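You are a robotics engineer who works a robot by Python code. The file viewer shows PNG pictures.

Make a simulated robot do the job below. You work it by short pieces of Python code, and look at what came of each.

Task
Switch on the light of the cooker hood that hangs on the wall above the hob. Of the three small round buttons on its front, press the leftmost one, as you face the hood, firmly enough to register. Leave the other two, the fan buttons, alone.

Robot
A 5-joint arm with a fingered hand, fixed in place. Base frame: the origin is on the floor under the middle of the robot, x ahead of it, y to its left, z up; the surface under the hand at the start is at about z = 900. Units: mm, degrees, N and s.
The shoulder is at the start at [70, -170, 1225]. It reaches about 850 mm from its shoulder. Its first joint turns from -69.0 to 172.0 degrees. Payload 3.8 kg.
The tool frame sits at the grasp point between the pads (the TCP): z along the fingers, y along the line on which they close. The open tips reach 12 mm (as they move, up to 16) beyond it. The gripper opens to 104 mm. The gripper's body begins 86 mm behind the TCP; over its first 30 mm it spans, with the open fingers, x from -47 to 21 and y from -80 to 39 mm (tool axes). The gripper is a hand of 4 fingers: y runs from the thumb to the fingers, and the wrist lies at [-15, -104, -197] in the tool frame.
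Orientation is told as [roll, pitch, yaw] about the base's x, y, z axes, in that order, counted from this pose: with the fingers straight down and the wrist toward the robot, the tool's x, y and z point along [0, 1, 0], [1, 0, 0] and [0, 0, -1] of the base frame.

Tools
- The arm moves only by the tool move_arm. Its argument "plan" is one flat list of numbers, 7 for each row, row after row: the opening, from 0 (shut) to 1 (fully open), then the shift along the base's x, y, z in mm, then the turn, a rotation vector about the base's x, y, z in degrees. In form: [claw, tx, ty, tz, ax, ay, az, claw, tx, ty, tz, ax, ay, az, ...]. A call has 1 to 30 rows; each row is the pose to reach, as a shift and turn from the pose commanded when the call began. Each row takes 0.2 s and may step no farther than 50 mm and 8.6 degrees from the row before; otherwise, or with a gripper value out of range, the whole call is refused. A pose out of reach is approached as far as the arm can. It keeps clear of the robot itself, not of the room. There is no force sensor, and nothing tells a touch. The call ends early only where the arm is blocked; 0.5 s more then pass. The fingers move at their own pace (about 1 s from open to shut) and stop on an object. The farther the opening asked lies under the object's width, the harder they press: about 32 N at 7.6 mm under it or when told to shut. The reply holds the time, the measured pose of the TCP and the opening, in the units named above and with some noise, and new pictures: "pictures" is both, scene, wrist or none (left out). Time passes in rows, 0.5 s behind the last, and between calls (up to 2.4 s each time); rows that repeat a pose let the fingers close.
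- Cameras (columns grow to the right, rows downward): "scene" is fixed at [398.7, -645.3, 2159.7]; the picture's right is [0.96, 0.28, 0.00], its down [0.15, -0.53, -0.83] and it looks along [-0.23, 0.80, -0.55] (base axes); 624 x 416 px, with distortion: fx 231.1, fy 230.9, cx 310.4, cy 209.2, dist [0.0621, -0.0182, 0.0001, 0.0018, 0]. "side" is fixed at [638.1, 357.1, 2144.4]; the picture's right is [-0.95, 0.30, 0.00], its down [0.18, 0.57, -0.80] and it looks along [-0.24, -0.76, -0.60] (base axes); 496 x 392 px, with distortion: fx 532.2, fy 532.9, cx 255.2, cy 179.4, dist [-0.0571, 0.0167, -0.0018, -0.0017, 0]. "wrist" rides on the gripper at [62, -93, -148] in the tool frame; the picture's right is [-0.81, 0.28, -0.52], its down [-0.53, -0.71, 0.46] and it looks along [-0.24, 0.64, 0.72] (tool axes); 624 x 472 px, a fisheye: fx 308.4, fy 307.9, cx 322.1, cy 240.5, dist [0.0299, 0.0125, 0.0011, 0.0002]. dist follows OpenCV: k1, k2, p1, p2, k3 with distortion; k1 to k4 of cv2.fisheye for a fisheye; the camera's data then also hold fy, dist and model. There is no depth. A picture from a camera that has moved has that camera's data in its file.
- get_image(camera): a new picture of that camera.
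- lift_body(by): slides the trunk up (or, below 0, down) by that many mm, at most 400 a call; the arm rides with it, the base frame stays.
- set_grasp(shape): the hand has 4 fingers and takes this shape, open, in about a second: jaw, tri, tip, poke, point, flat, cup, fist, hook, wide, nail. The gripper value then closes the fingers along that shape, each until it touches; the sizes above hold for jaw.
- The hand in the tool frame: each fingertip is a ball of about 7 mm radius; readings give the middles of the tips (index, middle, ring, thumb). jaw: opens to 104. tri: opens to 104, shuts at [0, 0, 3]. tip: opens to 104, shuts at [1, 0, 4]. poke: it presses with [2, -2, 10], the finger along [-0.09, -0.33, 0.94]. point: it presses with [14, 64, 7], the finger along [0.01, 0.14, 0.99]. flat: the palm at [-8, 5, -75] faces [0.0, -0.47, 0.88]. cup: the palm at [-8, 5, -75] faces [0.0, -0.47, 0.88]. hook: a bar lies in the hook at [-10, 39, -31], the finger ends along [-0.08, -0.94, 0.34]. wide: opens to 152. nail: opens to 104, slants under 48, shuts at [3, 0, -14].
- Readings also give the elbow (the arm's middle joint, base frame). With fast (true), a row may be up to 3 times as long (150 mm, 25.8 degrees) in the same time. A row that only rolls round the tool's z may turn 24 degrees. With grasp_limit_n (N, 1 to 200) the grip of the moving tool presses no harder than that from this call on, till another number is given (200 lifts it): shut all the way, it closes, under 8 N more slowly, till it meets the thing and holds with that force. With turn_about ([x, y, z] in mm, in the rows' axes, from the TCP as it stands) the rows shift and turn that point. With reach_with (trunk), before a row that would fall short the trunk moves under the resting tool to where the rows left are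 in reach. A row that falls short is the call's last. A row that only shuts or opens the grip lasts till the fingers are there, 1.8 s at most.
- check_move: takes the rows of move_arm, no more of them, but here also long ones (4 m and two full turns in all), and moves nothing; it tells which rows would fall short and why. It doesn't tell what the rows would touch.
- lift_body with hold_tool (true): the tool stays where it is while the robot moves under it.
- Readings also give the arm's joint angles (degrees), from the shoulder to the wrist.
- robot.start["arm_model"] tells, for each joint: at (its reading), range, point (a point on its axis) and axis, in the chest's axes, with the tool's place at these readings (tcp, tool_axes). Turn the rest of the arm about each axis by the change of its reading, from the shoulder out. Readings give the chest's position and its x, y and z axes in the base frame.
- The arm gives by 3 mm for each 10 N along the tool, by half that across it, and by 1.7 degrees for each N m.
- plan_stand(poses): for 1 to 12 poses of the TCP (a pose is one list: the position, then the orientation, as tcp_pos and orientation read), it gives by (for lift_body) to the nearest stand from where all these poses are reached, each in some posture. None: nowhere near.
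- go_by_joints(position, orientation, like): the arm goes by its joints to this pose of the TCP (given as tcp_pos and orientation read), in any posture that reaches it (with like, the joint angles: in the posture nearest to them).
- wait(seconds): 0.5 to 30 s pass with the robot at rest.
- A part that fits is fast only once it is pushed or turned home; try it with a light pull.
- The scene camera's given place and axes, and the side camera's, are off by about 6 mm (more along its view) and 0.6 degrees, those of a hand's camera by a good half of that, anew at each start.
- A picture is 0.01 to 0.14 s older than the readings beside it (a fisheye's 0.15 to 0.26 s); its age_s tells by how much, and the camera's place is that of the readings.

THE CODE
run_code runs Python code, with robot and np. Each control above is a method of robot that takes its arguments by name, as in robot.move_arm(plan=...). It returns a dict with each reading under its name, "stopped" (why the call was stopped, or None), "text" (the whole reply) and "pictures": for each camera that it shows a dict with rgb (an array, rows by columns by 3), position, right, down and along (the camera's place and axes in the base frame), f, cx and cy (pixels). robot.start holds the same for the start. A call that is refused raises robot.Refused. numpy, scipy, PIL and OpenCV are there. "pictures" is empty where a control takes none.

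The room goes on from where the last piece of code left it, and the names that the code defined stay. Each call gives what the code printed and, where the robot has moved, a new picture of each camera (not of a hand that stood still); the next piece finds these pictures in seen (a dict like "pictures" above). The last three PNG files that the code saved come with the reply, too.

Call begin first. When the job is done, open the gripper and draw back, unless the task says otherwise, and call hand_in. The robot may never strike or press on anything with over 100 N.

Request:
begin()

```text
The code runs in /workdir/runs/start0.
time: 0.0
tcp_pos: [622.8, -288.0, 1443.7]
orientation: [-0.1, 0.0, -0.1]
grip_width: 103.3
shape: jaw
fingertips: [[5.9, 57.5, 2.9], [-10.2, 58.9, 4.1], [-28.3, 58.5, 0.2], [-0.4, -59.3, 1.5]]
joint angles: [127.0, 12.3, 0.0, 12.7, 0.0, -102.6, -12.3]
elbow: [317.9, -243.0, 1447.7]
trunk travel left (down, up): [-677.0, 263.0]
chest position: [0.8, -1.4, 1225.2]
chest axes: [[1.0, 0.0, -0.0001], [0.0, 1.0, 0.0002], [0.0001, -0.0002, 1.0]]
at 0 s; pictures: scene, wrist, side
```

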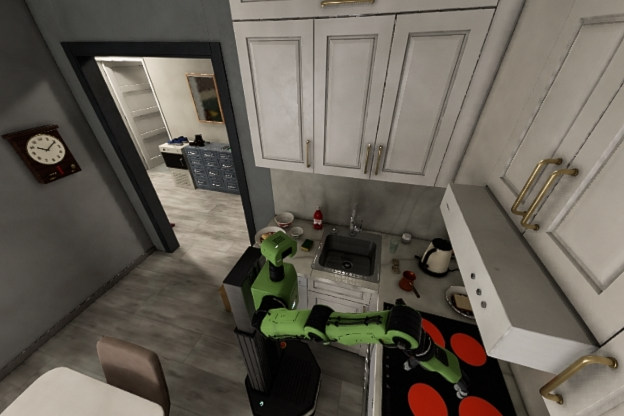

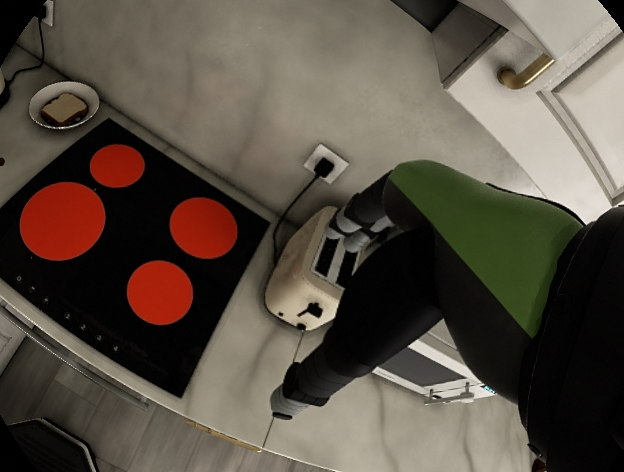

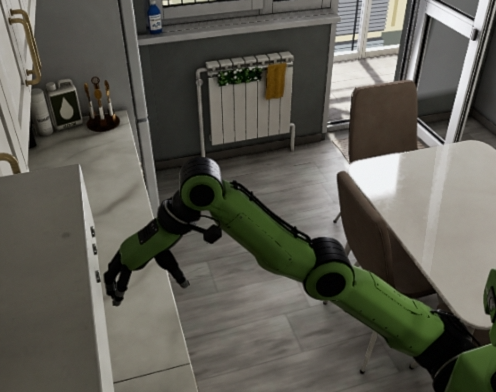

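```python
import numpy as np, cv2
from PIL import Image
s=robot.start
for k,v in s.items():
    if k!='pictures': print(k,v)
for c,p in s['pictures'].items():
    print(c,{k:v for k,v in p.items() if k!='rgb'})
def crop(img,box,sc,name):
    im=Image.fromarray(img).crop(box); im=im.resize((im.width*sc,im.height*sc),Image.BICUBIC); im.save(name)
crop(s['pictures']['scene']['rgb'],(420,170,620,400),5,'a.png')
crop(s['pictures']['side']['rgb'],(0,140,240,392),4,'b.png')
```

```text
stopped None
text time: 0.0
tcp_pos: [622.8, -288.0, 1443.7]
orientation: [-0.1, 0.0, -0.1]
grip_width: 103.3
shape: jaw
fingertips: [[5.9, 57.5, 2.9], [-10.2, 58.9, 4.1], [-28.3, 58.5, 0.2], [-0.4, -59.3, 1.5]]
joint angles: [127.0, 12.3, 0.0, 12.7, 0.0, -102.6, -12.3]
elbow: [317.9, -243.0, 1447.7]
trunk travel left (down, up): [-677.0, 263.0]
chest position: [0.8, -1.4, 1225.2]
chest axes: [[1.0, 0.0, -0.0001], [0.0, 1.0, 0.0002], [0.0001, -0.0002, 1.0]]
time 0.0
tcp_pos [622.8, -288.0, 1443.7]
orientation [-0.1, 0.0, -0.1]
grip_width 103.3
shape jaw
fingertips [[5.9, 57.5, 2.9], [-10.2, 58.9, 4.1], [-28.3, 58.5, 0.2], [-0.4, -59.3, 1.5]]
joint angles [127.0, 12.3, 0.0, 12.7, 0.0, -102.6, -12.3]
elbow [317.9, -243.0, 1447.7]
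trunk travel left (down, up) [-677.0, 263.0]
chest position [0.8, -1.4, 1225.2]
chest axes [[1.0, 0.0, -0.0001], [0.0, 1.0, 0.0002], [0.0001, -0.0002, 1.0]]
arm_model {'at': [126.97, 12.34, 0.0, 12.66, 0.0, -102.64, -12.34], 'range': [[-66.0, 170.0], [-23.0, 147.0], [0.0, 0.0], [2.0, 144.0], [0.0, 0.0], [-115.0, 115.0], [-172.0, 172.0]], 'point': [[69.9, -100.2, 0.1], [69.9, -169.4, 0.1], [149.4, -191.1, 60.0], [317.0, -241.9, 223.3], [396.6, -262.2, 271.9], [518.0, -302.4, 416.2], [551.1, -302.4, 372.2]], 'axis': [[0.0, -1.0, 0.0002], [0.6015, -0.0001, -0.7989], [0.0, 0.0, 0.0], [-0.1708, -0.9769, -0.1284], [0.0, 0.0, 0.0], [-0.1708, -0.9769, -0.1284], [0.6018, -0.0002, -0.7986]], 'slides': [False, False, False, False, False, False, False], 'tcp': [622.4, -287.4, 218.9], 'tool_axes': [[0.0001, 1.0, -0.0002], [1.0, -0.0001, 0.0], [0.0, -0.0002, -1.0]]}
scene {'position': array([ 398.7, -645.3, 2159.7]), 'right': array([0.9602, 0.2794, 0.    ]), 'down': array([ 0.1549, -0.5323, -0.8323]), 'along': array([-0.2325,  0.7991, -0.5544]), 'f': 231.1, 'cx': 310.4, 'cy': 209.2, 'fy': 230.9, 'dist': array([ 0.0621, -0.0182,  0.0001,  0.0018,  0.    ]), 'model': 'radial', 'age_s': 0.061}
wrist {'position': array([ 532. , -225.5, 1591.3]), 'right': array([ 0.2743, -0.8101,  0.5181]), 'down': array([-0.7136, -0.5326, -0.455 ]), 'along': array([ 0.6445, -0.245 , -0.7242]), 'f': 308.4, 'cx': 322.1, 'cy': 240.5, 'fy': 307.9, 'dist': array([0.0299, 0.0125, 0.0011, 0.0002]), 'model': 'fisheye', 'age_s': 0.19}
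side {'position': array([ 638.1,  357.1, 2144.4]), 'right': array([-0.9532,  0.3024,  0.    ]), 'down': array([ 0.1805,  0.5689, -0.8023]), 'along': array([-0.2426, -0.7648, -0.5969]), 'f': 532.2, 'cx': 255.2, 'cy': 179.4, 'fy': 532.9, 'dist': array([-0.0571,  0.0167, -0.0018, -0.0017,  0.    ]), 'model': 'radial', 'age_s': 0.084}
at 0 s; pictures: a.png, b.png
```

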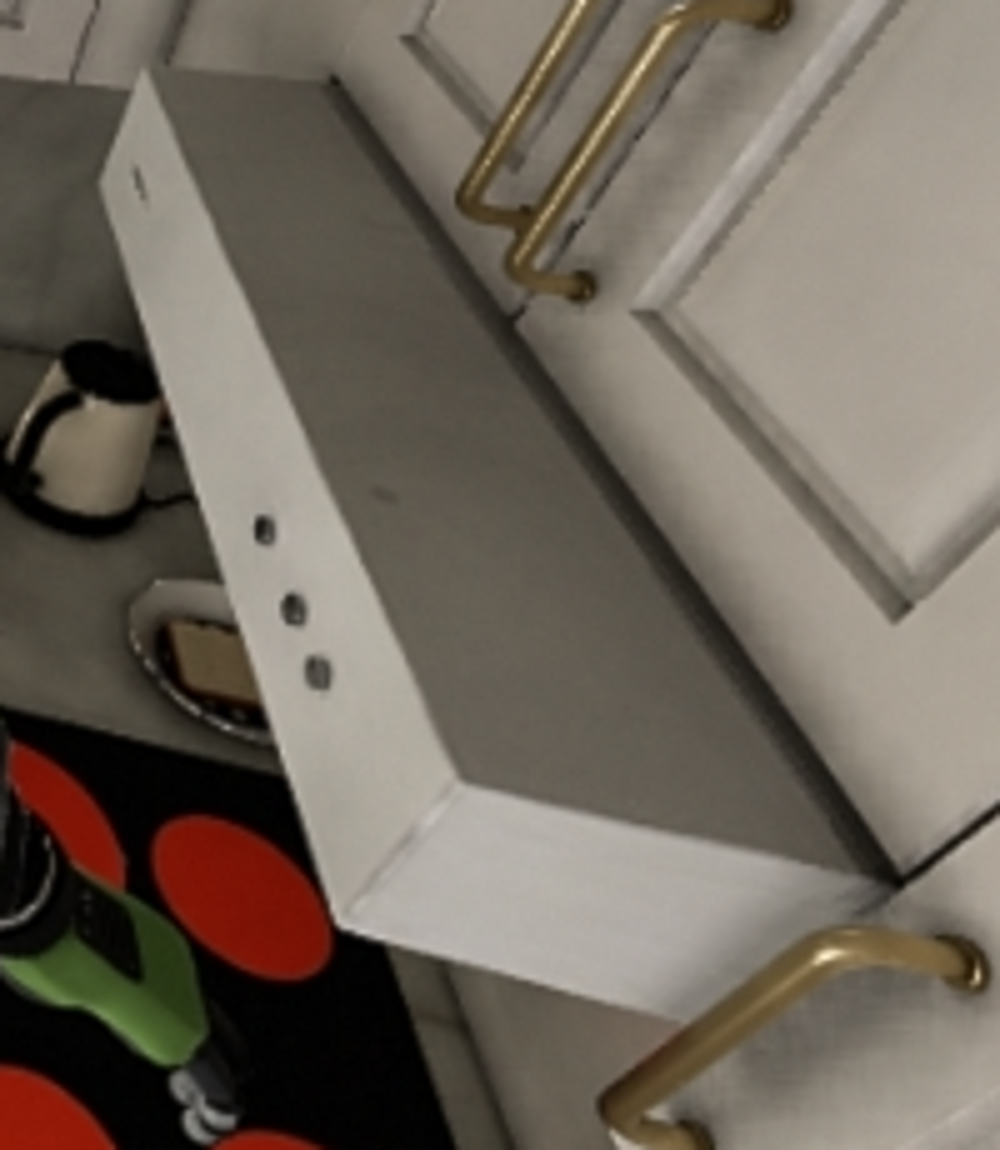

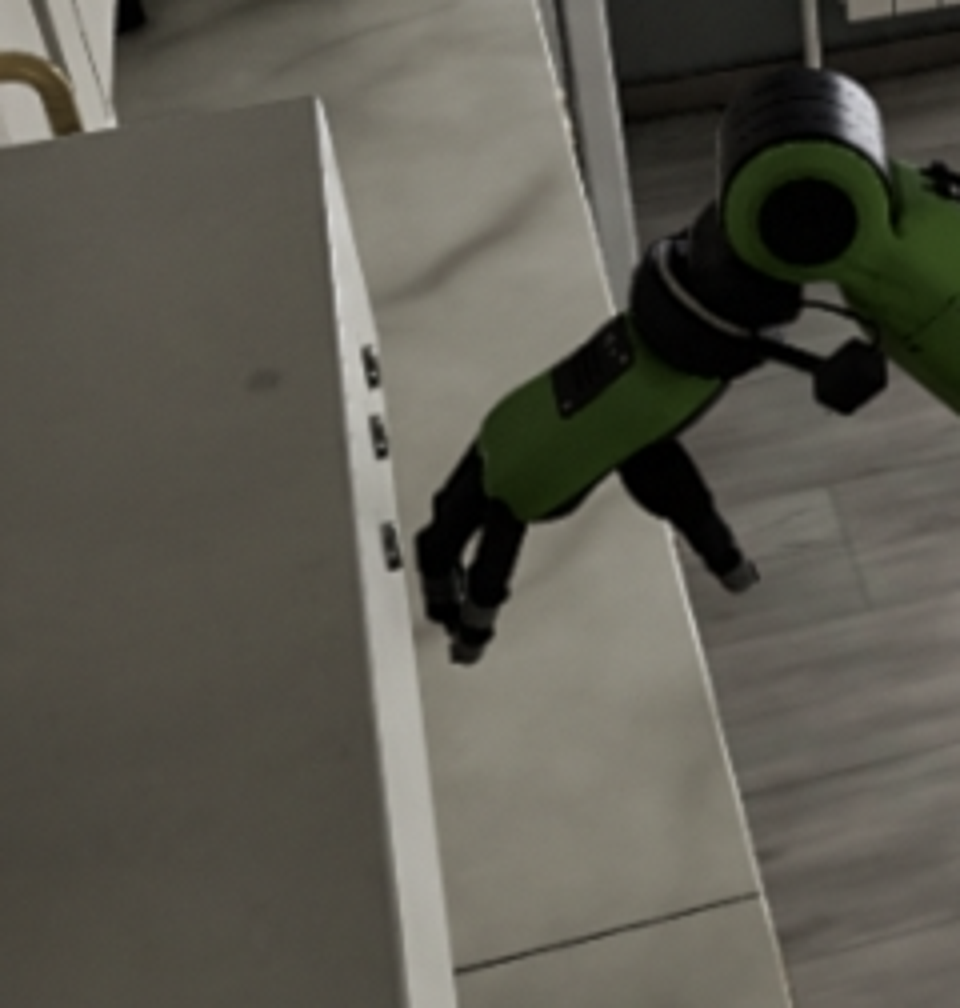

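```python
def ray(p,uv):
    K=np.array([[p['f'],0,p['cx']],[0,p['fy'],p['cy']],[0,0,1.]])
    pt=np.array([[uv]],float)
    if p['model']=='fisheye': n=cv2.fisheye.undistortPoints(pt,K,np.array(p['dist'],float).reshape(4,1))[0,0]
    else: n=cv2.undistortPointsIter(pt,K,np.array(p['dist'],float),None,None,(3,100,1e-9))[0,0]
    d=n[0]*p['right']+n[1]*p['down']+p['along']
    return np.array(p['position'],float),d/np.linalg.norm(d)
def proj(p,X):
    K=np.array([[p['f'],0,p['cx']],[0,p['fy'],p['cy']],[0,0,1.]])
    X=np.atleast_2d(X)-p['position']; c=np.stack([X@p['right'],X@p['down'],X@p['along']],1).astype(float)
    if p['model']=='fisheye': return cv2.fisheye.projectPoints(c.reshape(-1,1,3),np.zeros(3),np.zeros(3),K,np.array(p['dist'],float).reshape(4,1))[0].reshape(-1,2)
    return cv2.projectPoints(c,np.zeros(3),np.zeros(3),K,np.array(p['dist'],float))[0].reshape(-1,2)
def tri(rays):
    A=np.zeros((3,3));b=np.zeros(3)
    for o,d in rays:
        M=np.eye(3)-np.outer(d,d);A+=M;b+=M@o
    X=np.linalg.solve(A,b)
    return X,[round(float(np.linalg.norm(np.cross(X-o,d))),1) for o,d in rays]
P=s['pictures']
def sc(u,v): return (420+(u+.5)/5-.5,170+(v+.5)/5-.5)
def sd(u,v): return ((u+.5)/4-.5,140+(v+.5)/4-.5)
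for n,a,b in [('L',(264,529),(391,546)),('M',(293,609),(378,436)),('R',(317,672),(371,366)),('corner top R',(459,780),(316,96)),('corner bot R',(338,922),(372,290)),('spot',(385,493),(263,379))]:
    print(n,tri([ray(P['scene'],sc(*a)),ray(P['side'],sd(*b))]))
```

```text
L (array([ 686.22502066, -121.84610388, 1670.39337421]), [0.5, 0.5])
M (array([ 686.37282486, -172.29436683, 1669.6384831 ]), [0.3, 0.3])
R (array([ 686.42598494, -207.54067059, 1669.29737583]), [0.5, 0.5])
corner top R (array([ 690.00973551, -291.81083317, 1723.28192622]), [0.7, 0.7])
corner bot R (array([ 685.11864299, -299.82616586, 1626.96709292]), [1.9, 1.9])
spot (array([ 711.35025865, -142.17080392, 1727.57453592]), [0.8, 0.8])
at 0 s; pictures: none, as the robot has not moved
```

```python
from scipy.spatial.transform import Rotation as Ro
from scipy.optimize import least_squares
am=s['arm_model']
R0=np.array([[0,1,0],[1,0,0],[0,0,-1.]]).T
def Rof(o): return Ro.from_euler('xyz',o,degrees=True).as_matrix()@R0
def oof(R): return Ro.from_matrix(R@R0.T).as_euler('xyz',degrees=True)
def fk(q,chest=np.array(s['chest position']),pts=False):
    R=np.eye(3);t=np.zeros(3);J=[]
    for i in range(7):
        a=np.array(am['axis'][i]);p=np.array(am['point'][i])
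        J.append(R@p+t+chest)
        if np.linalg.norm(a)<.5: continue
        Ri=Ro.from_rotvec(a/np.linalg.norm(a)*np.radians(q[i]-am['at'][i])).as_matrix()
        t=R@(p-Ri@p)+t;R=R@Ri
    out=(R@np.array(am['tcp'])+t+chest,R@np.array(am['tool_axes']).T)
    return out+(np.array(J),) if pts else out
idx=[0,1,3,5,6]
def full(x):
    q=np.zeros(7);q[idx]=x;return q
lo=np.array([am['range'][i][0] for i in idx]);hi=np.array([am['range'][i][1] for i in idx])
def ik(tip_t,X,Rd,q0,chest=np.array(s['chest position'])):
    def f(x):
        p,R=fk(full(x),chest)
        return np.r_[p+R@tip_t-X,Ro.from_matrix(R@Rd.T).as_rotvec()*30]
    r=least_squares(f,np.clip(np.array(q0)[idx],lo+.01,hi-.01),bounds=(lo,hi))
    return full(r.x),r.fun
tipP=np.array([14,64,7.])
for pit in (-90,-82):
  for X in ([686,-122,1670],[620,-122,1670],[560,-122,1670]):
    for dz in (0,100,200):
        ch=np.array(s['chest position'])+[0,0,dz]
        q,e=ik(tipP,np.array(X),Rof([0,pit,0]),[80,0,0,70,0,-10,0],ch)
        p,R,J=fk(q,ch,True)
        print(pit,X,dz,q.round(1),e.round(1),p.round(),oof(R).round(1),'elbow',J[3].round(),'wrist',J[5].round(),'finger',(R@[0.01,0.14,0.99]).round(2))
```

```text
-90 [686, -122, 1670] 0 [ 85.1  -1.9   0.   86.4   0.  -44.5  -1.3] [ 0.  -0.  -0.  -0.5 -0.   0.6] [ 679. -137. 1606.] [-91.6 -89.1  92.8] elbow [ 411. -159. 1226.] wrist [ 482. -158. 1502.] finger [0.99 0.03 0.14]
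-90 [686, -122, 1670] 100 [ 68.7  -2.5   0.   99.9   0.  -41.6  -2.1] [ 0.  -0.  -0.  -0.4 -0.   0.5] [ 679. -137. 1606.] [-93.3 -89.2  94.3] elbow [ 397. -156. 1230.] wrist [ 482. -157. 1502.] finger [0.99 0.03 0.14]
-90 [686, -122, 1670] 200 [ 52.9  -3.2   0.  107.5   0.  -33.4  -3. ] [-0.  -0.  -0.  -0.3 -0.   0.4] [ 679. -137. 1606.] [-95.6 -89.5  96.3] elbow [ 359. -152. 1245.] wrist [ 482. -155. 1502.] finger [0.99 0.02 0.14]
-90 [620, -122, 1670] 0 [ 83.6  -2.2   0.  101.3   0.  -57.9  -1.5] [ 0.  -0.  -0.  -0.5 -0.   0.7] [ 613. -137. 1606.] [-91.8 -89.   93.1] elbow [ 411. -158. 1217.] wrist [ 417. -159. 1502.] finger [0.99 0.03 0.14]
-90 [620, -122, 1670] 100 [ 66.6  -3.    0.  114.8   0.  -54.3  -2.6] [ 0.  -0.  -0.  -0.5 -0.   0.6] [ 613. -137. 1606.] [-94.2 -89.1  95.3] elbow [ 394. -153. 1218.] wrist [ 417. -158. 1502.] finger [0.99 0.03 0.14]
-90 [620, -122, 1670] 200 [ 49.   -4.2   0.  122.7   0.  -44.6  -4.1] [ 0.  -0.  -0.  -0.3 -0.   0.4] [ 613. -137. 1606.] [-98.4 -89.5  99.1] elbow [ 346. -146. 1226.] wrist [ 416. -155. 1502.] finger [0.99 0.02 0.14]
-90 [560, -122, 1670] 0 [ 84.5  -2.5   0.  112.5   0.  -70.   -1.7] [ 0.  -0.   0.  -0.6 -0.   0.8] [ 553. -137. 1606.] [-91.7 -88.9  93.2] elbow [ 411. -156. 1222.] wrist [ 357. -160. 1502.] finger [0.99 0.04 0.14]
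-90 [560, -122, 1670] 100 [ 66.8  -3.5   0.  126.7   0.  -66.5  -3. ] [ 0.  -0.  -0.  -0.6 -0.1  0.7] [ 553. -137. 1606.] [-94.6 -88.9  96. ] elbow [ 394. -150. 1219.] wrist [ 357. -159. 1502.] finger [0.99 0.04 0.14]
-90 [560, -122, 1670] 200 [ 47.2  -5.5   0.  135.3   0.  -55.5  -5.4] [ 0.  -0.  -0.  -0.3 -0.1  0.4] [ 553. -137. 1606.] [-101.9  -89.4  102.7] elbow [ 339. -138. 1217.] wrist [ 357. -156. 1501.] finger [0.99 0.02 0.14]
-82 [686, -122, 1670] 0 [ 89.4  -1.8   0.   86.3   0.  -56.7  -0.9] [ 0.  -0.   0.  -0.4 -0.   0.7] [ 671. -137. 1608.] [ -5.7 -82.    7. ] elbow [ 410. -160. 1252.] wrist [ 461. -158. 1532.] finger [1.   0.03 0.  ]
-82 [686, -122, 1670] 100 [ 72.7  -2.3   0.  101.6   0.  -55.3  -1.7] [ 0.  -0.  -0.  -0.4 -0.   0.7] [ 671. -137. 1608.] [ -5.7 -82.    7. ] elbow [ 403. -157. 1253.] wrist [ 461. -158. 1532.] finger [1.   0.03 0.  ]
-82 [686, -122, 1670] 200 [ 56.3  -2.9   0.  110.9   0.  -48.2  -2.6] [ 0.  -0.  -0.  -0.3 -0.   0.6] [ 671. -137. 1608.] [ -4.8 -82.    5.9] elbow [ 369. -154. 1262.] wrist [ 461. -157. 1532.] finger [1.   0.03 0.  ]
-82 [620, -122, 1670] 0 [ 88.7  -2.1   0.  100.3   0.  -70.1  -1.1] [ 0.  -0.   0.  -0.5 -0.   0.8] [ 605. -137. 1608.] [ -6.4 -82.    7.9] elbow [ 411. -159. 1247.] wrist [ 395. -159. 1532.] finger [1.   0.04 0.  ]
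-82 [620, -122, 1670] 100 [ 71.7  -2.7   0.  115.6   0.  -68.3  -2. ] [ 0.  -0.  -0.  -0.5 -0.   0.8] [ 605. -137. 1608.] [ -6.5 -82.    8. ] elbow [ 402. -155. 1247.] wrist [ 395. -159. 1532.] finger [1.   0.04 0.  ]
-82 [620, -122, 1670] 200 [ 53.7  -3.6   0.  125.5   0.  -60.1  -3.3] [ 0.  -0.  -0.  -0.4 -0.1  0.7] [ 605. -137. 1608.] [ -5.5 -82.1   6.8] elbow [ 361. -149. 1249.] wrist [ 395. -158. 1532.] finger [1.   0.03 0.  ]
-82 [560, -122, 1670] 0 [ 90.3  -2.3   0.  110.8   0.  -82.1  -1.1] [ 0.  -0.1  0.  -0.5 -0.   0.9] [ 545. -138. 1608.] [ -7.1 -81.9   8.8] elbow [ 410. -157. 1257.] wrist [ 335. -160. 1532.] finger [1.   0.04 0.  ]
-82 [560, -122, 1670] 100 [ 73.1  -3.    0.  126.7   0.  -80.8  -2.2] [ 0.  -0.1 -0.  -0.5 -0.   0.9] [ 545. -138. 1608.] [ -7.5 -82.    9.2] elbow [ 404. -153. 1255.] wrist [ 335. -161. 1532.] finger [1.   0.04 0.  ]
-82 [560, -122, 1670] 200 [ 53.5  -4.3   0.  137.6   0.  -72.   -4. ] [ 0.  -0.  -0.  -0.5 -0.1  0.8] [ 545. -137. 1608.] [ -6.5 -82.1   8. ] elbow [ 361. -145. 1248.] wrist [ 336. -159. 1532.] finger [1.   0.04 0.  ]
at 0 s; pictures: none, as the robot has not moved
```

```python
def rows_from(poses,p0,Rc,g=1.0):
    out=[]
    for p,R in poses:
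        out+= [g]+list(p-p0)+list(Ro.from_matrix(R@Rc.T).as_rotvec(degrees=True))
    return [float(x) for x in out]
q0=np.array(s['joint angles']);p0,Rc=fk(q0)
print(p0,oof(Rc))
qE,e=ik(tipP,np.array([580,-122,1670.]),Rof([0,-82,0]),[88,-2,0,105,0,-75,0])
pE,RE=fk(qE)
rv=Ro.from_matrix(RE@Rc.T).as_rotvec()
poses=[];q=q0
N=24
for i in range(1,N+1):
    t=i/N;t=t*t*(3-2*t)*.5+t*.5
    q,e=ik(np.zeros(3),p0+(pE-p0)*t,Ro.from_rotvec(rv*t).as_matrix()@Rc,q)
    p,R,J=fk(q,pts=True);poses.append((p,R))
    print(i,q.round(),p.round(),'tip',(p+R@[0,74,11]).round(),'elbow',J[3].round(),e.round(1))
plan=rows_from(poses,p0,Rc)
print(robot.check_move(plan=plan)['text'])
```

```text
[ 623.29400281 -288.43581728 1444.72840295] [-0.02504306 -0.10817133 -0.01594341]
1 [ 123.   12.    0.   23.    0. -107.  -12.] [ 622. -285. 1449.] tip [ 696. -286. 1439.] elbow [ 334. -240. 1430.] [ 0.  -0.   0.  -0.5  0.5 -0.3]
2 [ 119.   11.    0.   32.    0. -111.  -11.] [ 620. -281. 1453.] tip [ 695. -283. 1446.] elbow [ 348. -237. 1413.] [ 0.   0.   0.  -0.9  0.6 -0.8]
3 [ 116.   11.    0.   40.    0. -113.  -11.] [ 618. -276. 1458.] tip [ 693. -278. 1455.] elbow [ 357. -234. 1400.] [ 0.   0.   0.1 -1.2  0.7 -1.1]
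4 [ 114.   10.    0.   46.    0. -115.  -10.] [ 616. -270. 1464.] tip [ 691. -274. 1465.] elbow [ 364. -232. 1389.] [ 0.   0.   0.1 -1.5  0.7 -1.5]
5 [ 113.   10.    0.   50.    0. -115.   -9.] [ 614. -264. 1471.] tip [ 689. -268. 1474.] elbow [ 366. -228. 1385.] [ 0.4 -0.   0.3 -1.6  1.3 -1.6]
6 [ 113.    9.    0.   51.    0. -115.   -9.] [ 613. -258. 1479.] tip [ 687. -261. 1484.] elbow [ 367. -225. 1385.] [ 1.2 -0.2  0.7 -1.7  2.3 -1.5]
7 [ 107.    9.    0.   68.    0. -115.   -8.] [ 610. -251. 1486.] tip [ 682. -255. 1504.] elbow [ 384. -222. 1350.] [ 1.1 -0.1  0.5 -2.2 -0.9 -2.6]
8 [ 107.    8.    0.   70.    0. -115.   -7.] [ 606. -244. 1493.] tip [ 678. -248. 1514.] elbow [ 384. -219. 1349.] [ 0.3  0.1  0.2 -1.8  0.  -2.8]
9 [ 106.    7.    0.   73.    0. -115.   -6.] [ 603. -236. 1501.] tip [ 674. -241. 1526.] elbow [ 386. -215. 1346.] [ 0.   0.1  0.  -1.5  0.5 -2.9]
10 [ 104.    7.    0.   78.    0. -113.   -5.] [ 600. -228. 1509.] tip [ 669. -233. 1539.] elbow [ 390. -211. 1338.] [ 0.   0.1  0.  -1.3  0.4 -3. ]
11 [ 103.    6.    0.   82.    0. -112.   -4.] [ 597. -221. 1518.] tip [ 663. -225. 1553.] elbow [ 393. -207. 1331.] [ 0.   0.1  0.  -1.1  0.4 -3.1]
12 [ 102.    6.    0.   86.    0. -110.   -3.] [ 594. -213. 1526.] tip [ 657. -217. 1566.] elbow [ 395. -203. 1324.] [ 0.   0.1  0.  -0.8  0.3 -3. ]
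13 [ 101.    5.    0.   90.    0. -108.   -2.] [ 591. -205. 1535.] tip [ 651. -209. 1579.] elbow [ 398. -199. 1317.] [ 0.   0.1  0.  -0.6  0.2 -2.9]
14 [  99.    4.    0.   93.    0. -106.   -2.] [ 588. -197. 1543.] tip [ 644. -200. 1592.] elbow [ 400. -195. 1309.] [ 0.   0.1  0.  -0.3  0.1 -2.7]
15 [  98.    3.    0.   96.    0. -103.   -1.] [ 585. -190. 1551.] tip [ 638. -192. 1604.] elbow [ 402. -191. 1302.] [ 0.   0.1  0.  -0.1  0.1 -2.4]
16 [  97.    3.    0.   98.    0. -100.   -1.] [ 582. -182. 1560.] tip [ 631. -184. 1616.] elbow [ 404. -187. 1295.] [ 0.   0.1  0.   0.   0.  -2.1]
17 [ 96.   2.   0. 100.   0. -97.  -0.] [ 579. -175. 1567.] tip [ 624. -176. 1627.] elbow [ 405. -183. 1289.] [ 0.   0.1  0.   0.2  0.  -1.8]
18 [ 95.   1.   0. 102.   0. -94.  -0.] [ 577. -168. 1575.] tip [ 617. -169. 1637.] elbow [ 407. -179. 1282.] [ 0.   0.1  0.   0.2  0.  -1.5]
19 [ 94.   1.   0. 104.   0. -91.  -0.] [ 574. -162. 1582.] tip [ 611. -162. 1647.] elbow [ 408. -175. 1276.] [ 0.   0.1  0.   0.2  0.  -1.2]
20 [ 93.  -0.   0. 105.   0. -88.  -0.] [ 572. -156. 1588.] tip [ 605. -155. 1655.] elbow [ 409. -171. 1270.] [-0.   0.  -0.   0.2 -0.  -0.9]
21 [ 92.  -1.   0. 106.   0. -85.  -0.] [ 570. -150. 1594.] tip [ 599. -149. 1663.] elbow [ 409. -167. 1265.] [-0.   0.  -0.   0.2  0.  -0.6]
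22 [ 91.  -1.   0. 107.   0. -83.  -1.] [ 568. -145. 1599.] tip [ 594. -144. 1669.] elbow [ 410. -163. 1260.] [-0.   0.  -0.   0.1  0.  -0.3]
23 [ 90.  -2.   0. 107.   0. -80.  -1.] [ 566. -141. 1604.] tip [ 590. -140. 1675.] elbow [ 410. -160. 1256.] [-0.   0.  -0.   0.1  0.  -0.2]
24 [ 90.  -2.   0. 108.   0. -78.  -1.] [ 565. -138. 1608.] tip [ 586. -136. 1680.] elbow [ 410. -158. 1252.] [-0.  0. -0. -0.  0.  0.]
every row is in reach
fingertips at the last pose, as now bent (base frame): [[575.0, -130.0, 1664.0], [576.0, -146.0, 1665.0], [573.0, -164.0, 1666.0], [558.0, -138.0, 1548.0]]
at 0 s; pictures: scene, wrist, side
```

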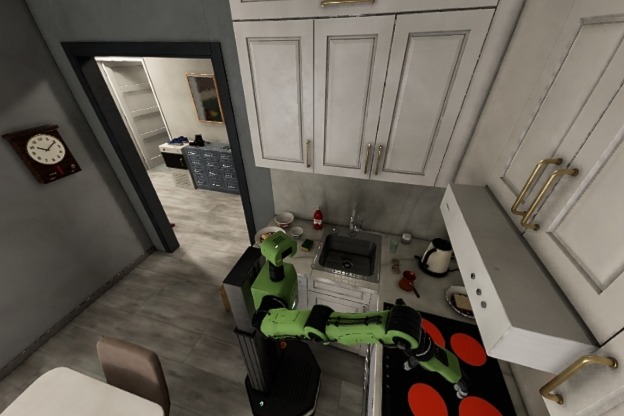

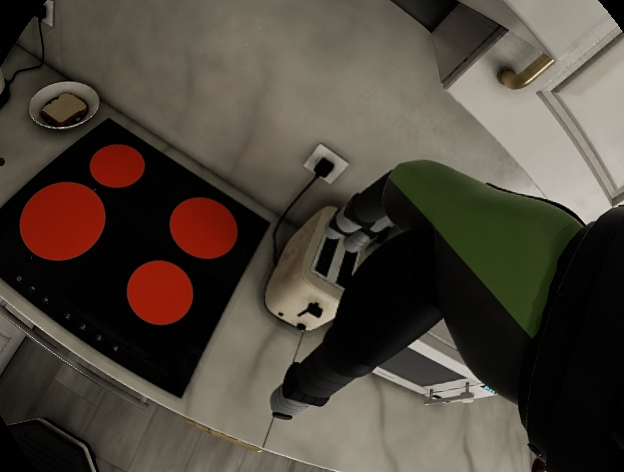

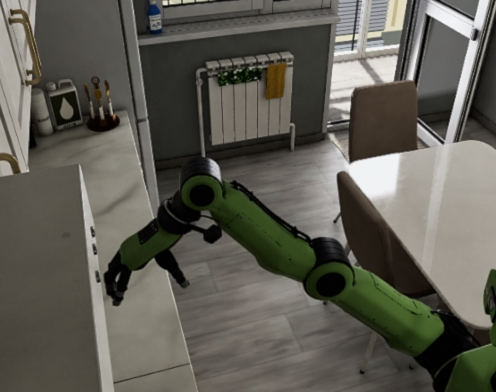

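```python
poses=[];ok=True
N=26
for i in range(1,N+1):
    t=i/N;t=t*t*(3-2*t)*.5+t*.5
    q=q0+(qE-q0)*t
    q[5]-=10*np.sin(np.pi*t)
    p,R,J=fk(q,pts=True);poses.append((p,R))
    tp=p+R@[0,74,11]
    if tp[2]>1570 and tp[0]>650 or tp[0]>715: ok=False
    print(i,q.round(),p.round(),'tip',tp.round())
plan=rows_from(poses,p0,Rc)
c=robot.check_move(plan=plan)['text'];print(ok,c)
if ok and c.startswith('every'):
    r=robot.move_arm(plan=plan);print(r['text'])
    r=robot.set_grasp(shape='point');print(r['text'])
```

```text
1 [ 126.   12.    0.   15.    0. -103.  -12.] [ 626. -286. 1448.] tip [ 700. -287. 1438.]
2 [ 125.   12.    0.   17.    0. -103.  -12.] [ 630. -284. 1452.] tip [ 704. -284. 1444.]
3 [ 124.   11.    0.   20.    0. -103.  -11.] [ 633. -281. 1456.] tip [ 708. -282. 1450.]
4 [ 123.   11.    0.   23.    0. -103.  -11.] [ 637. -277. 1461.] tip [ 712. -278. 1457.]
5 [ 122.   10.    0.   26.    0. -103.  -11.] [ 641. -272. 1465.] tip [ 715. -274. 1464.]
6 [ 120.   10.    0.   30.    0. -104.  -10.] [ 644. -267. 1471.] tip [ 719. -269. 1472.]
7 [ 119.    9.    0.   34.    0. -104.  -10.] [ 648. -262. 1476.] tip [ 722. -263. 1480.]
8 [ 117.    8.    0.   38.    0. -103.   -9.] [ 651. -255. 1482.] tip [ 725. -257. 1489.]
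9 [ 115.    8.    0.   42.    0. -103.   -9.] [ 653. -249. 1487.] tip [ 727. -250. 1499.]
10 [ 114.    7.    0.   47.    0. -103.   -8.] [ 656. -241. 1494.] tip [ 729. -243. 1509.]
11 [ 112.    6.    0.   51.    0. -102.   -8.] [ 658. -234. 1500.] tip [ 730. -235. 1520.]
12 [ 110.    6.    0.   56.    0. -101.   -7.] [ 659. -226. 1507.] tip [ 730. -226. 1531.]
13 [ 108.    5.    0.   60.    0. -100.   -7.] [ 659. -217. 1515.] tip [ 728. -218. 1543.]
14 [106.   4.   0.  65.   0. -99.  -6.] [ 658. -209. 1523.] tip [ 725. -209. 1556.]
15 [105.   4.   0.  69.   0. -98.  -6.] [ 656. -200. 1531.] tip [ 721. -200. 1569.]
16 [103.   3.   0.  74.   0. -96.  -5.] [ 653. -192. 1540.] tip [ 714. -191. 1583.]
17 [101.   2.   0.  78.   0. -94.  -5.] [ 648. -184. 1549.] tip [ 706. -183. 1597.]
18 [100.   2.   0.  82.   0. -92.  -4.] [ 642. -176. 1558.] tip [ 695. -174. 1610.]
19 [ 98.   1.   0.  86.   0. -90.  -4.] [ 634. -169. 1567.] tip [ 683. -167. 1623.]
20 [ 96.   0.   0.  90.   0. -88.  -3.] [ 625. -162. 1575.] tip [ 670. -160. 1635.]
21 [ 95.  -0.   0.  94.   0. -86.  -3.] [ 615. -156. 1583.] tip [ 656. -154. 1646.]
22 [ 94.  -1.   0.  97.   0. -84.  -2.] [ 605. -151. 1590.] tip [ 641. -149. 1655.]
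23 [ 92.  -1.   0. 100.   0. -82.  -2.] [ 594. -147. 1596.] tip [ 626. -144. 1663.]
24 [ 91.  -2.   0. 103.   0. -81.  -2.] [ 583. -143. 1601.] tip [ 611. -141. 1670.]
25 [ 90.  -2.   0. 105.   0. -79.  -1.] [ 573. -140. 1605.] tip [ 598. -138. 1675.]
26 [ 90.  -2.   0. 108.   0. -78.  -1.] [ 565. -138. 1608.] tip [ 586. -136. 1680.]
False every row is in reach
fingertips at the last pose, as now bent (base frame): [[575.0, -130.0, 1664.0], [576.0, -146.0, 1665.0], [573.0, -164.0, 1666.0], [558.0, -138.0, 1548.0]]
at 0 s; pictures: scene, wrist, side
```

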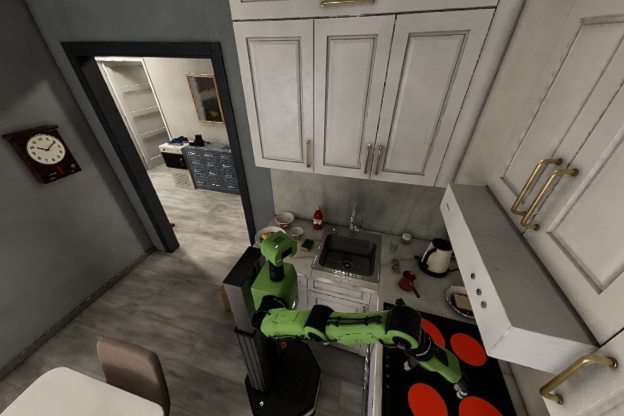

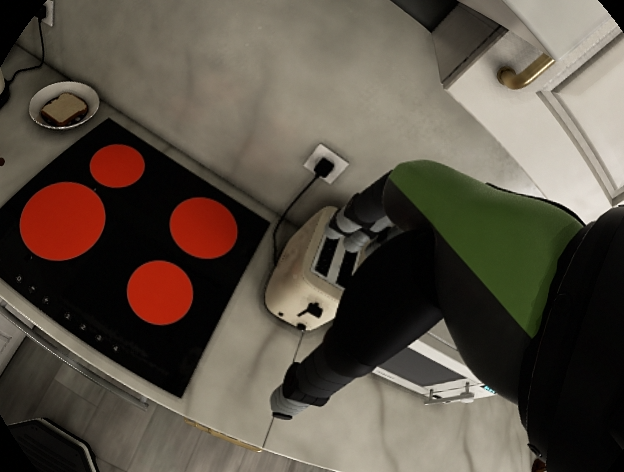

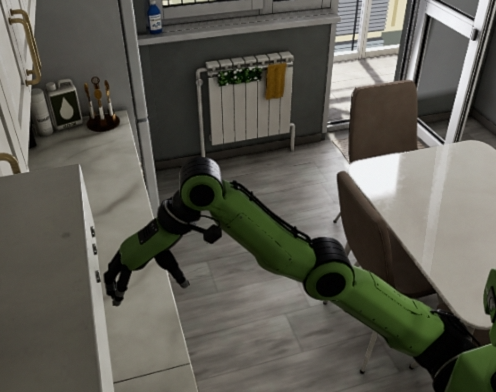

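```python
qM=np.array([88,0,0,98,0,-108,-1.])
qs=[]
for i in range(1,19):
    t=i/18;t=t*t*(3-2*t)*.5+t*.5
    q=q0+(qM-q0)*t; q[5]=max(q0[5]-3*i,-109); qs.append(q)
qM=qs[-1]
for i in range(1,12):
    t=i/11;t=t*t*(3-2*t)*.5+t*.5
    qs.append(qM+(qE-qM)*t)
poses=[];ok=True
for q in qs:
    p,R,J=fk(q,pts=True);poses.append((p,R))
    tp=p+R@[0,74,11]
    if tp[2]>1560 and tp[0]>650 or tp[0]>715: ok=False
    print(q.round(),p.round(),'tip',tp.round())
plan=rows_from(poses,p0,Rc)
c=robot.check_move(plan=plan)['text'];print(ok,c)
if ok and c.startswith('every'):
    r=robot.move_arm(plan=plan);print(r['text'])
    r=robot.set_grasp(shape='point');print(r['text'])
```

```text
[ 126.   12.    0.   15.    0. -106.  -12.] [ 618. -284. 1443.] tip [ 692. -284. 1430.]
[ 124.   11.    0.   19.    0. -109.  -11.] [ 614. -278. 1441.] tip [ 688. -278. 1427.]
[ 122.   11.    0.   23.    0. -109.  -11.] [ 620. -274. 1443.] tip [ 694. -274. 1431.]
[ 120.   10.    0.   28.    0. -109.  -10.] [ 627. -268. 1447.] tip [ 702. -269. 1438.]
[ 118.    9.    0.   33.    0. -109.  -10.] [ 634. -262. 1450.] tip [ 709. -264. 1444.]
[ 115.    9.    0.   38.    0. -109.   -9.] [ 640. -254. 1452.] tip [ 715. -256. 1451.]
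[ 113.    8.    0.   44.    0. -109.   -8.] [ 646. -246. 1455.] tip [ 720. -248. 1457.]
[ 110.    7.    0.   49.    0. -109.   -7.] [ 649. -237. 1456.] tip [ 724. -239. 1463.]
[ 108.    6.    0.   55.    0. -109.   -7.] [ 651. -227. 1457.] tip [ 725. -229. 1468.]
[ 105.    5.    0.   61.    0. -109.   -6.] [ 652. -217. 1458.] tip [ 725. -219. 1473.]
[ 102.    4.    0.   67.    0. -109.   -5.] [ 651. -207. 1457.] tip [ 723. -208. 1476.]
[ 100.    4.    0.   73.    0. -109.   -4.] [ 648. -197. 1456.] tip [ 719. -198. 1479.]
[  97.    3.    0.   78.    0. -109.   -4.] [ 644. -188. 1455.] tip [ 714. -188. 1481.]
[  95.    2.    0.   83.    0. -109.   -3.] [ 639. -179. 1453.] tip [ 708. -179. 1482.]
[  93.    1.    0.   88.    0. -109.   -2.] [ 634. -172. 1450.] tip [ 701. -172. 1483.]
[  91.    1.    0.   92.    0. -109.   -2.] [ 628. -166. 1448.] tip [ 694. -165. 1483.]
[  89.    0.    0.   95.    0. -109.   -1.] [ 622. -160. 1446.] tip [ 687. -160. 1483.]
[  88.    0.    0.   98.    0. -109.   -1.] [ 618. -156. 1444.] tip [ 681. -155. 1483.]
[  88.   -0.    0.   99.    0. -107.   -1.] [ 618. -155. 1453.] tip [ 680. -154. 1495.]
[  88.   -0.    0.   99.    0. -105.   -1.] [ 617. -154. 1466.] tip [ 677. -152. 1511.]
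[  88.   -0.    0.  100.    0. -102.   -1.] [ 616. -152. 1481.] tip [ 672. -150. 1531.]
[ 89.  -1.   0. 101.   0. -99.  -1.] [ 613. -150. 1499.] tip [ 666. -148. 1552.]
[ 89.  -1.   0. 102.   0. -95.  -1.] [ 609. -147. 1517.] tip [ 657. -146. 1575.]
[ 89.  -1.   0. 103.   0. -92.  -1.] [ 603. -145. 1536.] tip [ 646. -143. 1598.]
[ 89.  -1.   0. 104.   0. -88.  -1.] [ 595. -143. 1555.] tip [ 633. -141. 1619.]
[ 89.  -2.   0. 105.   0. -85.  -1.] [ 587. -141. 1572.] tip [ 620. -139. 1639.]
[ 89.  -2.   0. 106.   0. -82.  -1.] [ 579. -140. 1587.] tip [ 607. -138. 1656.]
[ 89.  -2.   0. 107.   0. -80.  -1.] [ 571. -138. 1599.] tip [ 595. -137. 1670.]
[ 90.  -2.   0. 108.   0. -78.  -1.] [ 565. -138. 1608.] tip [ 586. -136. 1680.]
False every row is in reach
fingertips at the last pose, as now bent (base frame): [[575.0, -130.0, 1664.0], [576.0, -146.0, 1665.0], [573.0, -164.0, 1666.0], [558.0, -138.0, 1548.0]]
at 0 s; pictures: scene, wrist, side
```

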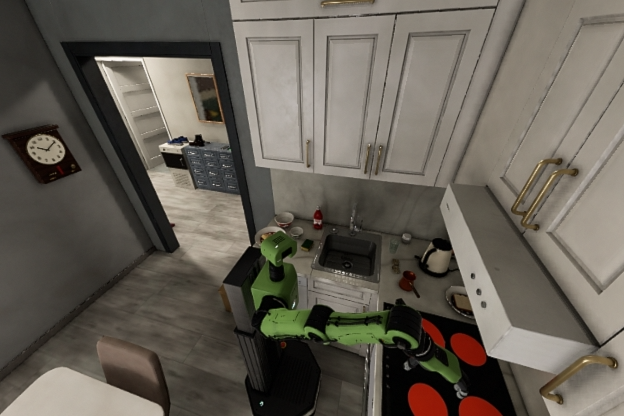

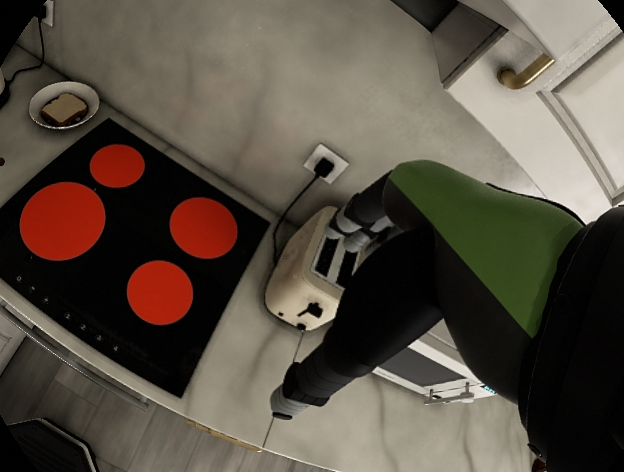

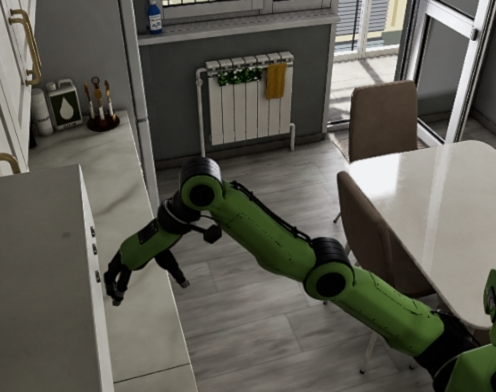

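```python
r=robot.move_arm(plan=plan);print(r['text'])
if not r['stopped']:
    r=robot.set_grasp(shape='point');print(r['text'])
```

```text
time: 6.2
tcp_pos: [563.8, -136.5, 1607.6]
orientation: [-7.4, -82.0, 8.9]
grip_width: 103.8
shape: jaw
fingertips: [[5.9, 57.5, 2.9], [-10.2, 58.9, 4.1], [-28.3, 58.5, 0.2], [-0.4, -59.3, 1.5]]
joint angles: [89.5, -2.2, 0.0, 107.6, 0.0, -78.0, -1.2]
elbow: [410.9, -156.4, 1251.5]
joints allow a turn about the tool's z of: [0.0, 0.0]
trunk travel left (down, up): [-677.0, 263.0]
chest position: [0.6, -1.2, 1225.2]
chest axes: [[1.0, 0.0, 0.0001], [0.0, 1.0, 0.0], [-0.0001, 0.0, 1.0]]
time: 7.8
tcp_pos: [564.3, -136.7, 1607.2]
orientation: [-7.2, -81.9, 8.8]
grip_width: 0.0
shape: point
fingertips: [[13.5, 65.6, -1.1], [-10.4, -8.6, -52.1], [-24.6, -10.3, -59.9], [18.2, 34.4, -27.7]]
joint angles: [89.4, -2.2, 0.0, 107.6, 0.0, -77.9, -1.2]
elbow: [408.2, -156.1, 1250.9]
trunk travel left (down, up): [-677.0, 263.0]
chest position: [0.8, -1.4, 1225.2]
chest axes: [[1.0, 0.0, -0.0001], [0.0, 1.0, 0.0001], [0.0001, -0.0001, 1.0]]
at 8 s; pictures: scene, wrist, side
```

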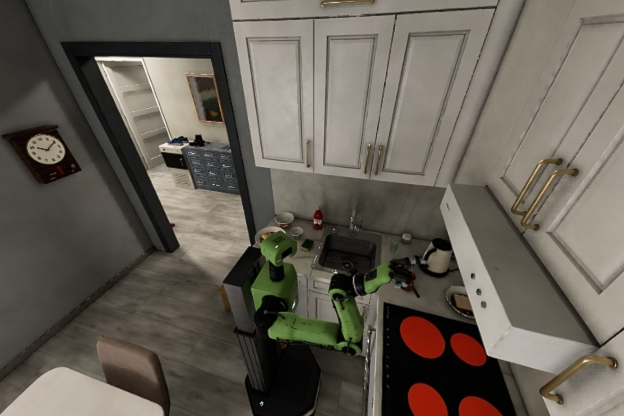

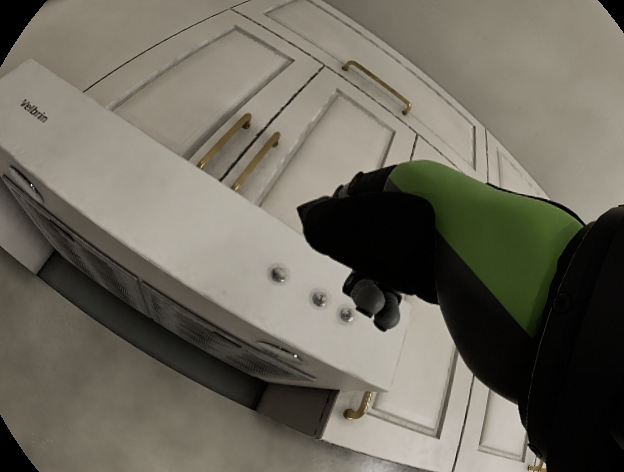

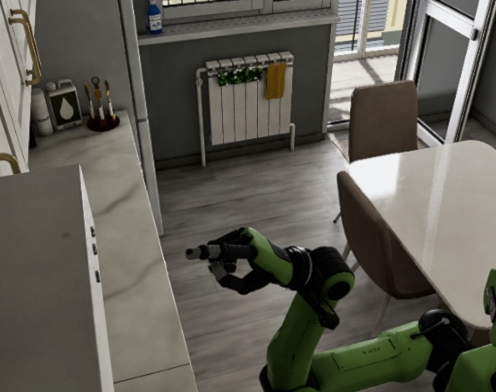

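```python
def state(r):
    R=Rof(r['orientation']);p=np.array(r['tcp_pos']);return p,R,p+R@np.array(r['fingertips'][0])
p,R,tip=state(r);print(tip,p+R@tipP)
V1=dict(seen);r1=r
B=np.array([[686.2,-121.8,1670.4],[686.4,-172.3,1669.6],[686.4,-207.5,1669.3]])
def show(pic,box,sc,name,marks=()):
    im=np.array(Image.fromarray(pic['rgb']).crop(box).resize(((box[2]-box[0])*sc,(box[3]-box[1])*sc),Image.BICUBIC))
    for X in marks:
        u,v=proj(pic,X)[0];c=(int(round((u-box[0]+.5)*sc-.5)),int(round((v-box[1]+.5)*sc-.5)))
        cv2.drawMarker(im,c,(255,0,0),cv2.MARKER_CROSS,10,1);print(name,np.round([u,v],1))
    Image.fromarray(im).save(name)
show(seen['wrist'],(240,190,400,350),6,'a.png',list(B)+[tip])
show(seen['side'],(70,210,270,310),5,'b.png',list(B)+[tip,p+R@tipP])
show(seen['scene'],(380,235,500,325),8,'c.png',list(B)+[tip,p+R@tipP])
```

```text
[ 571.9518791  -121.82282745 1672.06091645] [ 579.7321268  -121.14370725 1669.33574831]
a.png [279.5 262.3]
a.png [319.9 288.1]
a.png [346.5 304.4]
a.png [334.7 210.9]
b.png [ 96.9 276.1]
b.png [ 93.9 248.6]
b.png [ 92.  231.1]
b.png [189.8 255.1]
b.png [184.  258.3]
c.png [472.1 275.4]
c.png [478.1 291.4]
c.png [482.7 303.9]
c.png [424.  265.1]
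c.png [426.8 266.2]
at 8 s; pictures: a.png, b.png, c.png
```

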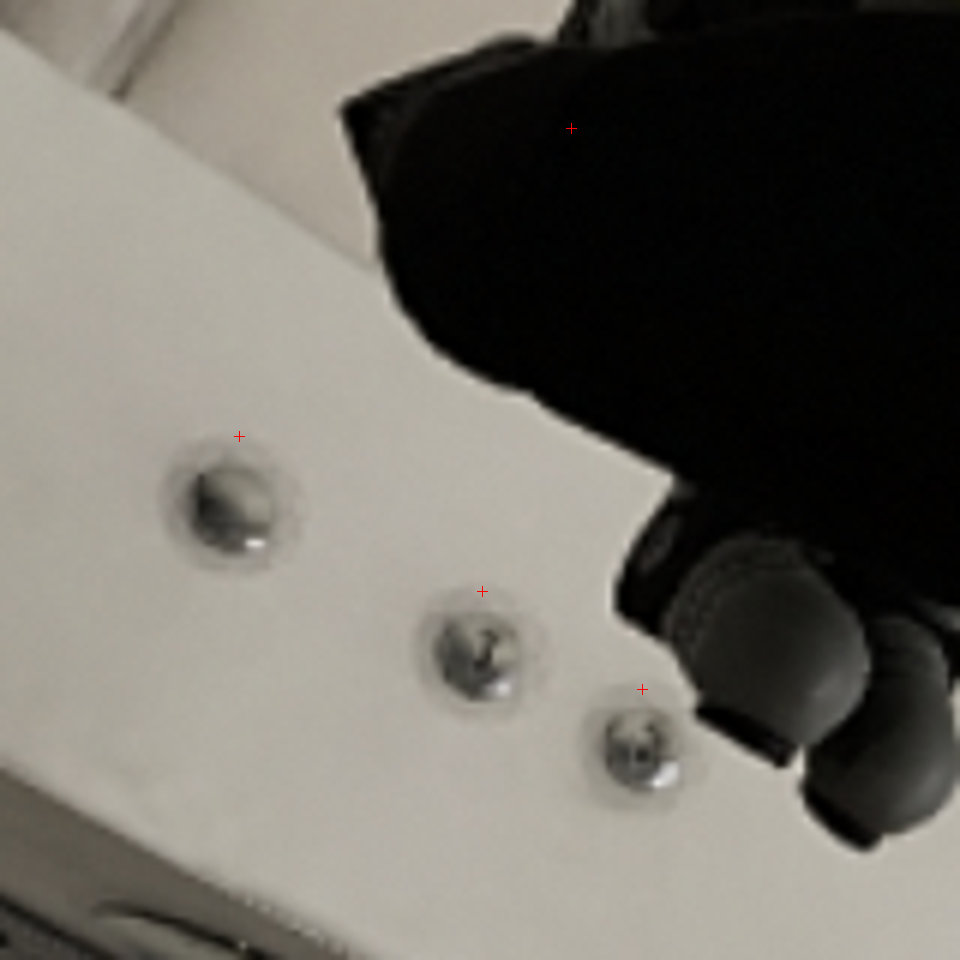

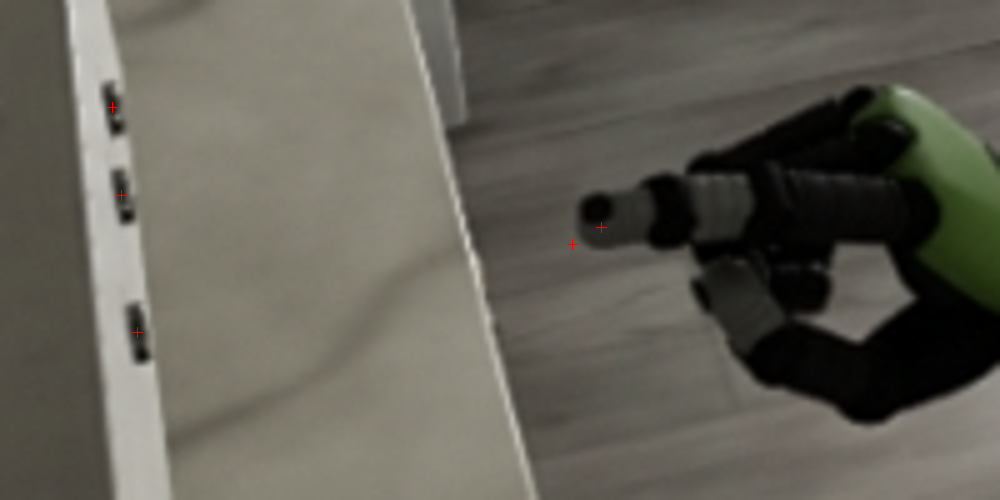

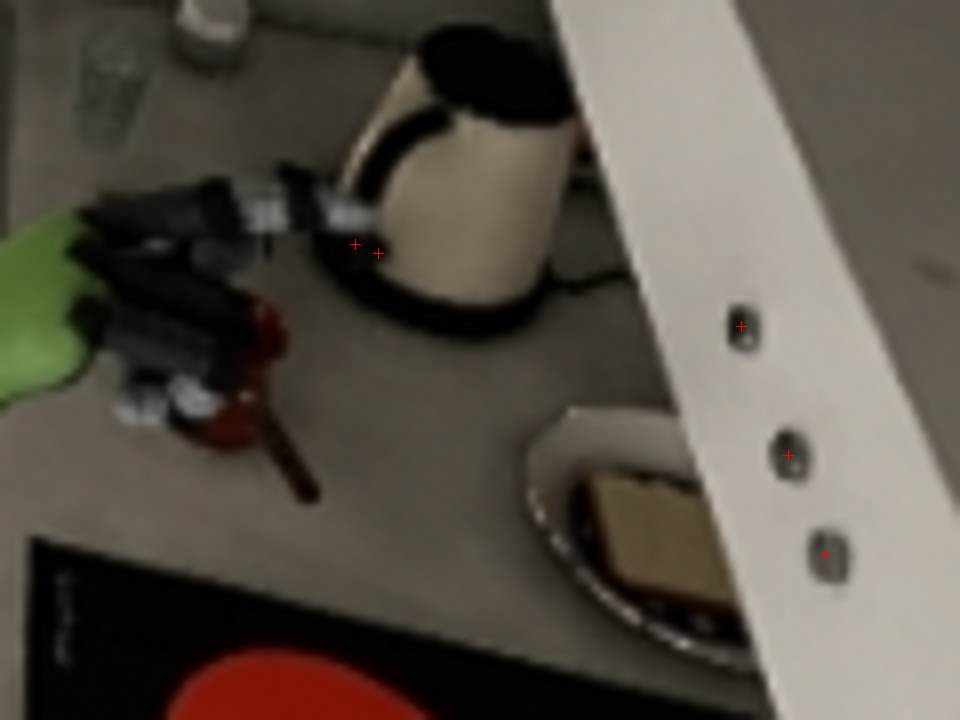

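```python
def un(box,sc,u,v): return (box[0]+(u+.5)/sc-.5,box[1]+(v+.5)/sc-.5)
Xt,e=tri([ray(V1['side'],un((70,210),5,604,220)),ray(V1['scene'],un((380,235),8,360,220))])
print(Xt,e,Xt-tip)
W1=[un((240,190),6,*a) for a in [(231,507),(477,655),(641,750)]]
for b,w in zip(B,W1):
    o,d=ray(V1['wrist'],w)
    bb=b-(Xt-tip)
    print(bb.round(1),(o+d*(bb[0]-o[0])/d[0]).round(1),o,d.round(2))
```

```text
[ 571.9693331  -117.11757409 1679.06127992] [0.3, 0.3] [0.017454   4.70525336 7.00036347]
[ 686.2 -126.5 1663.4] [ 686.2 -126.1 1658.5] [ 406.2  -80.  1534.7] [ 0.9  -0.15  0.4 ]
[ 686.4 -177.  1662.6] [ 686.4 -176.1 1658.7] [ 406.2  -80.  1534.7] [ 0.87 -0.3   0.39]
[ 686.4 -212.2 1662.3] [ 686.4 -211.6 1658.8] [ 406.2  -80.  1534.7] [ 0.84 -0.39  0.37]
at 8 s; pictures: none, as the robot has not moved
```

```python
tipC=np.array([13.5,65.6,-1.1])
qc=qE.copy()
def rel_plan(ds):
    """ds: list of shifts of the fingertip from the commanded pose"""
    pc,Rcm=fk(qc);t0=pc+Rcm@tipC;q=qc;poses=[]
    for d in ds:
        q,e=ik(tipC,t0+np.array(d),Rof([0,-82,0]),q);poses.append(fk(q))
    return rows_from(poses,pc,Rcm),q
def go(ds):
    global qc,r,tip,p,R
    plan,q=rel_plan(ds)
    r=robot.move_arm(plan=plan);qc=q
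    p,R,tip=state(r);print(r['stopped'],'tip',tip.round(1),r['joint angles'],r['fingertips'][0])
def goto(X,n): 
    d=np.array(X)-tip;go([d*(i+1)/n for i in range(n)]+[d])
goto([652,-126.3,1661.5],8)
print(r['text'])
```

```text
None tip [ 653.3 -125.9 1658.1] [86.9, -1.5, 0.0, 94.3, 0.0, -62.3, -0.9] [13.8, 62.5, -0.1]
time: 9.8
tcp_pos: [644.8, -140.6, 1596.4]
orientation: [-5.1, -81.8, 6.1]
grip_width: 96.1
shape: point
fingertips: [[13.8, 62.5, -0.1], [-9.7, -7.0, -57.4], [-24.6, -10.0, -63.0], [17.8, 31.0, -27.0]]
joint angles: [86.9, -1.5, 0.0, 94.3, 0.0, -62.3, -0.9]
elbow: [409.1, -159.0, 1237.3]
joints allow a turn about the tool's z of: [0.0, 0.0]
trunk travel left (down, up): [-677.0, 263.0]
chest position: [1.0, -1.4, 1225.2]
chest axes: [[1.0, 0.0, -0.0002], [0.0, 1.0, 0.0002], [0.0002, -0.0002, 1.0]]
at 10 s; pictures: scene, wrist, side
```

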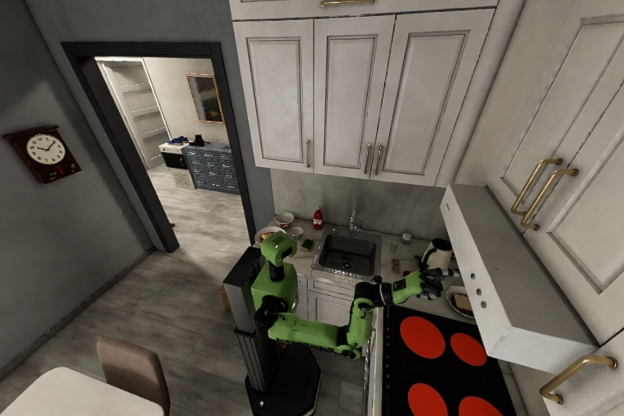

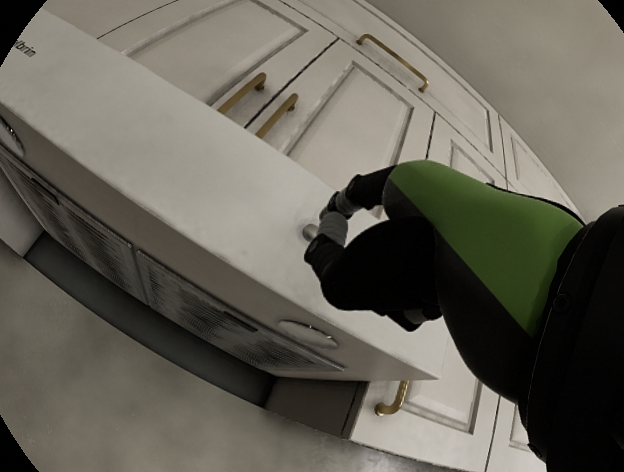

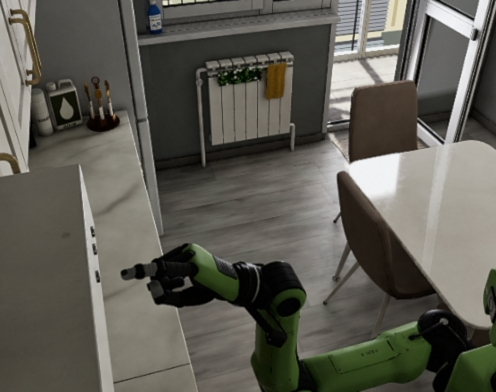

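```python
V2=dict(seen);r2=r;tip2=tip.copy()
Bc=np.array([686.2,-126.3,1661.5])
show(seen['wrist'],(240,170,400,330),6,'a.png',[Bc,tip])
show(seen['side'],(80,235,180,305),10,'b.png',[Bc,tip])
show(seen['scene'],(435,250,495,310),16,'c.png',[Bc,tip])
```

```text
a.png [312.6 227.9]
a.png [330.4 213. ]
b.png [ 98.  278.5]
b.png [125.5 274.8]
c.png [471.3 279. ]
c.png [456.4 276.7]
at 10 s; pictures: a.png, b.png, c.png
```

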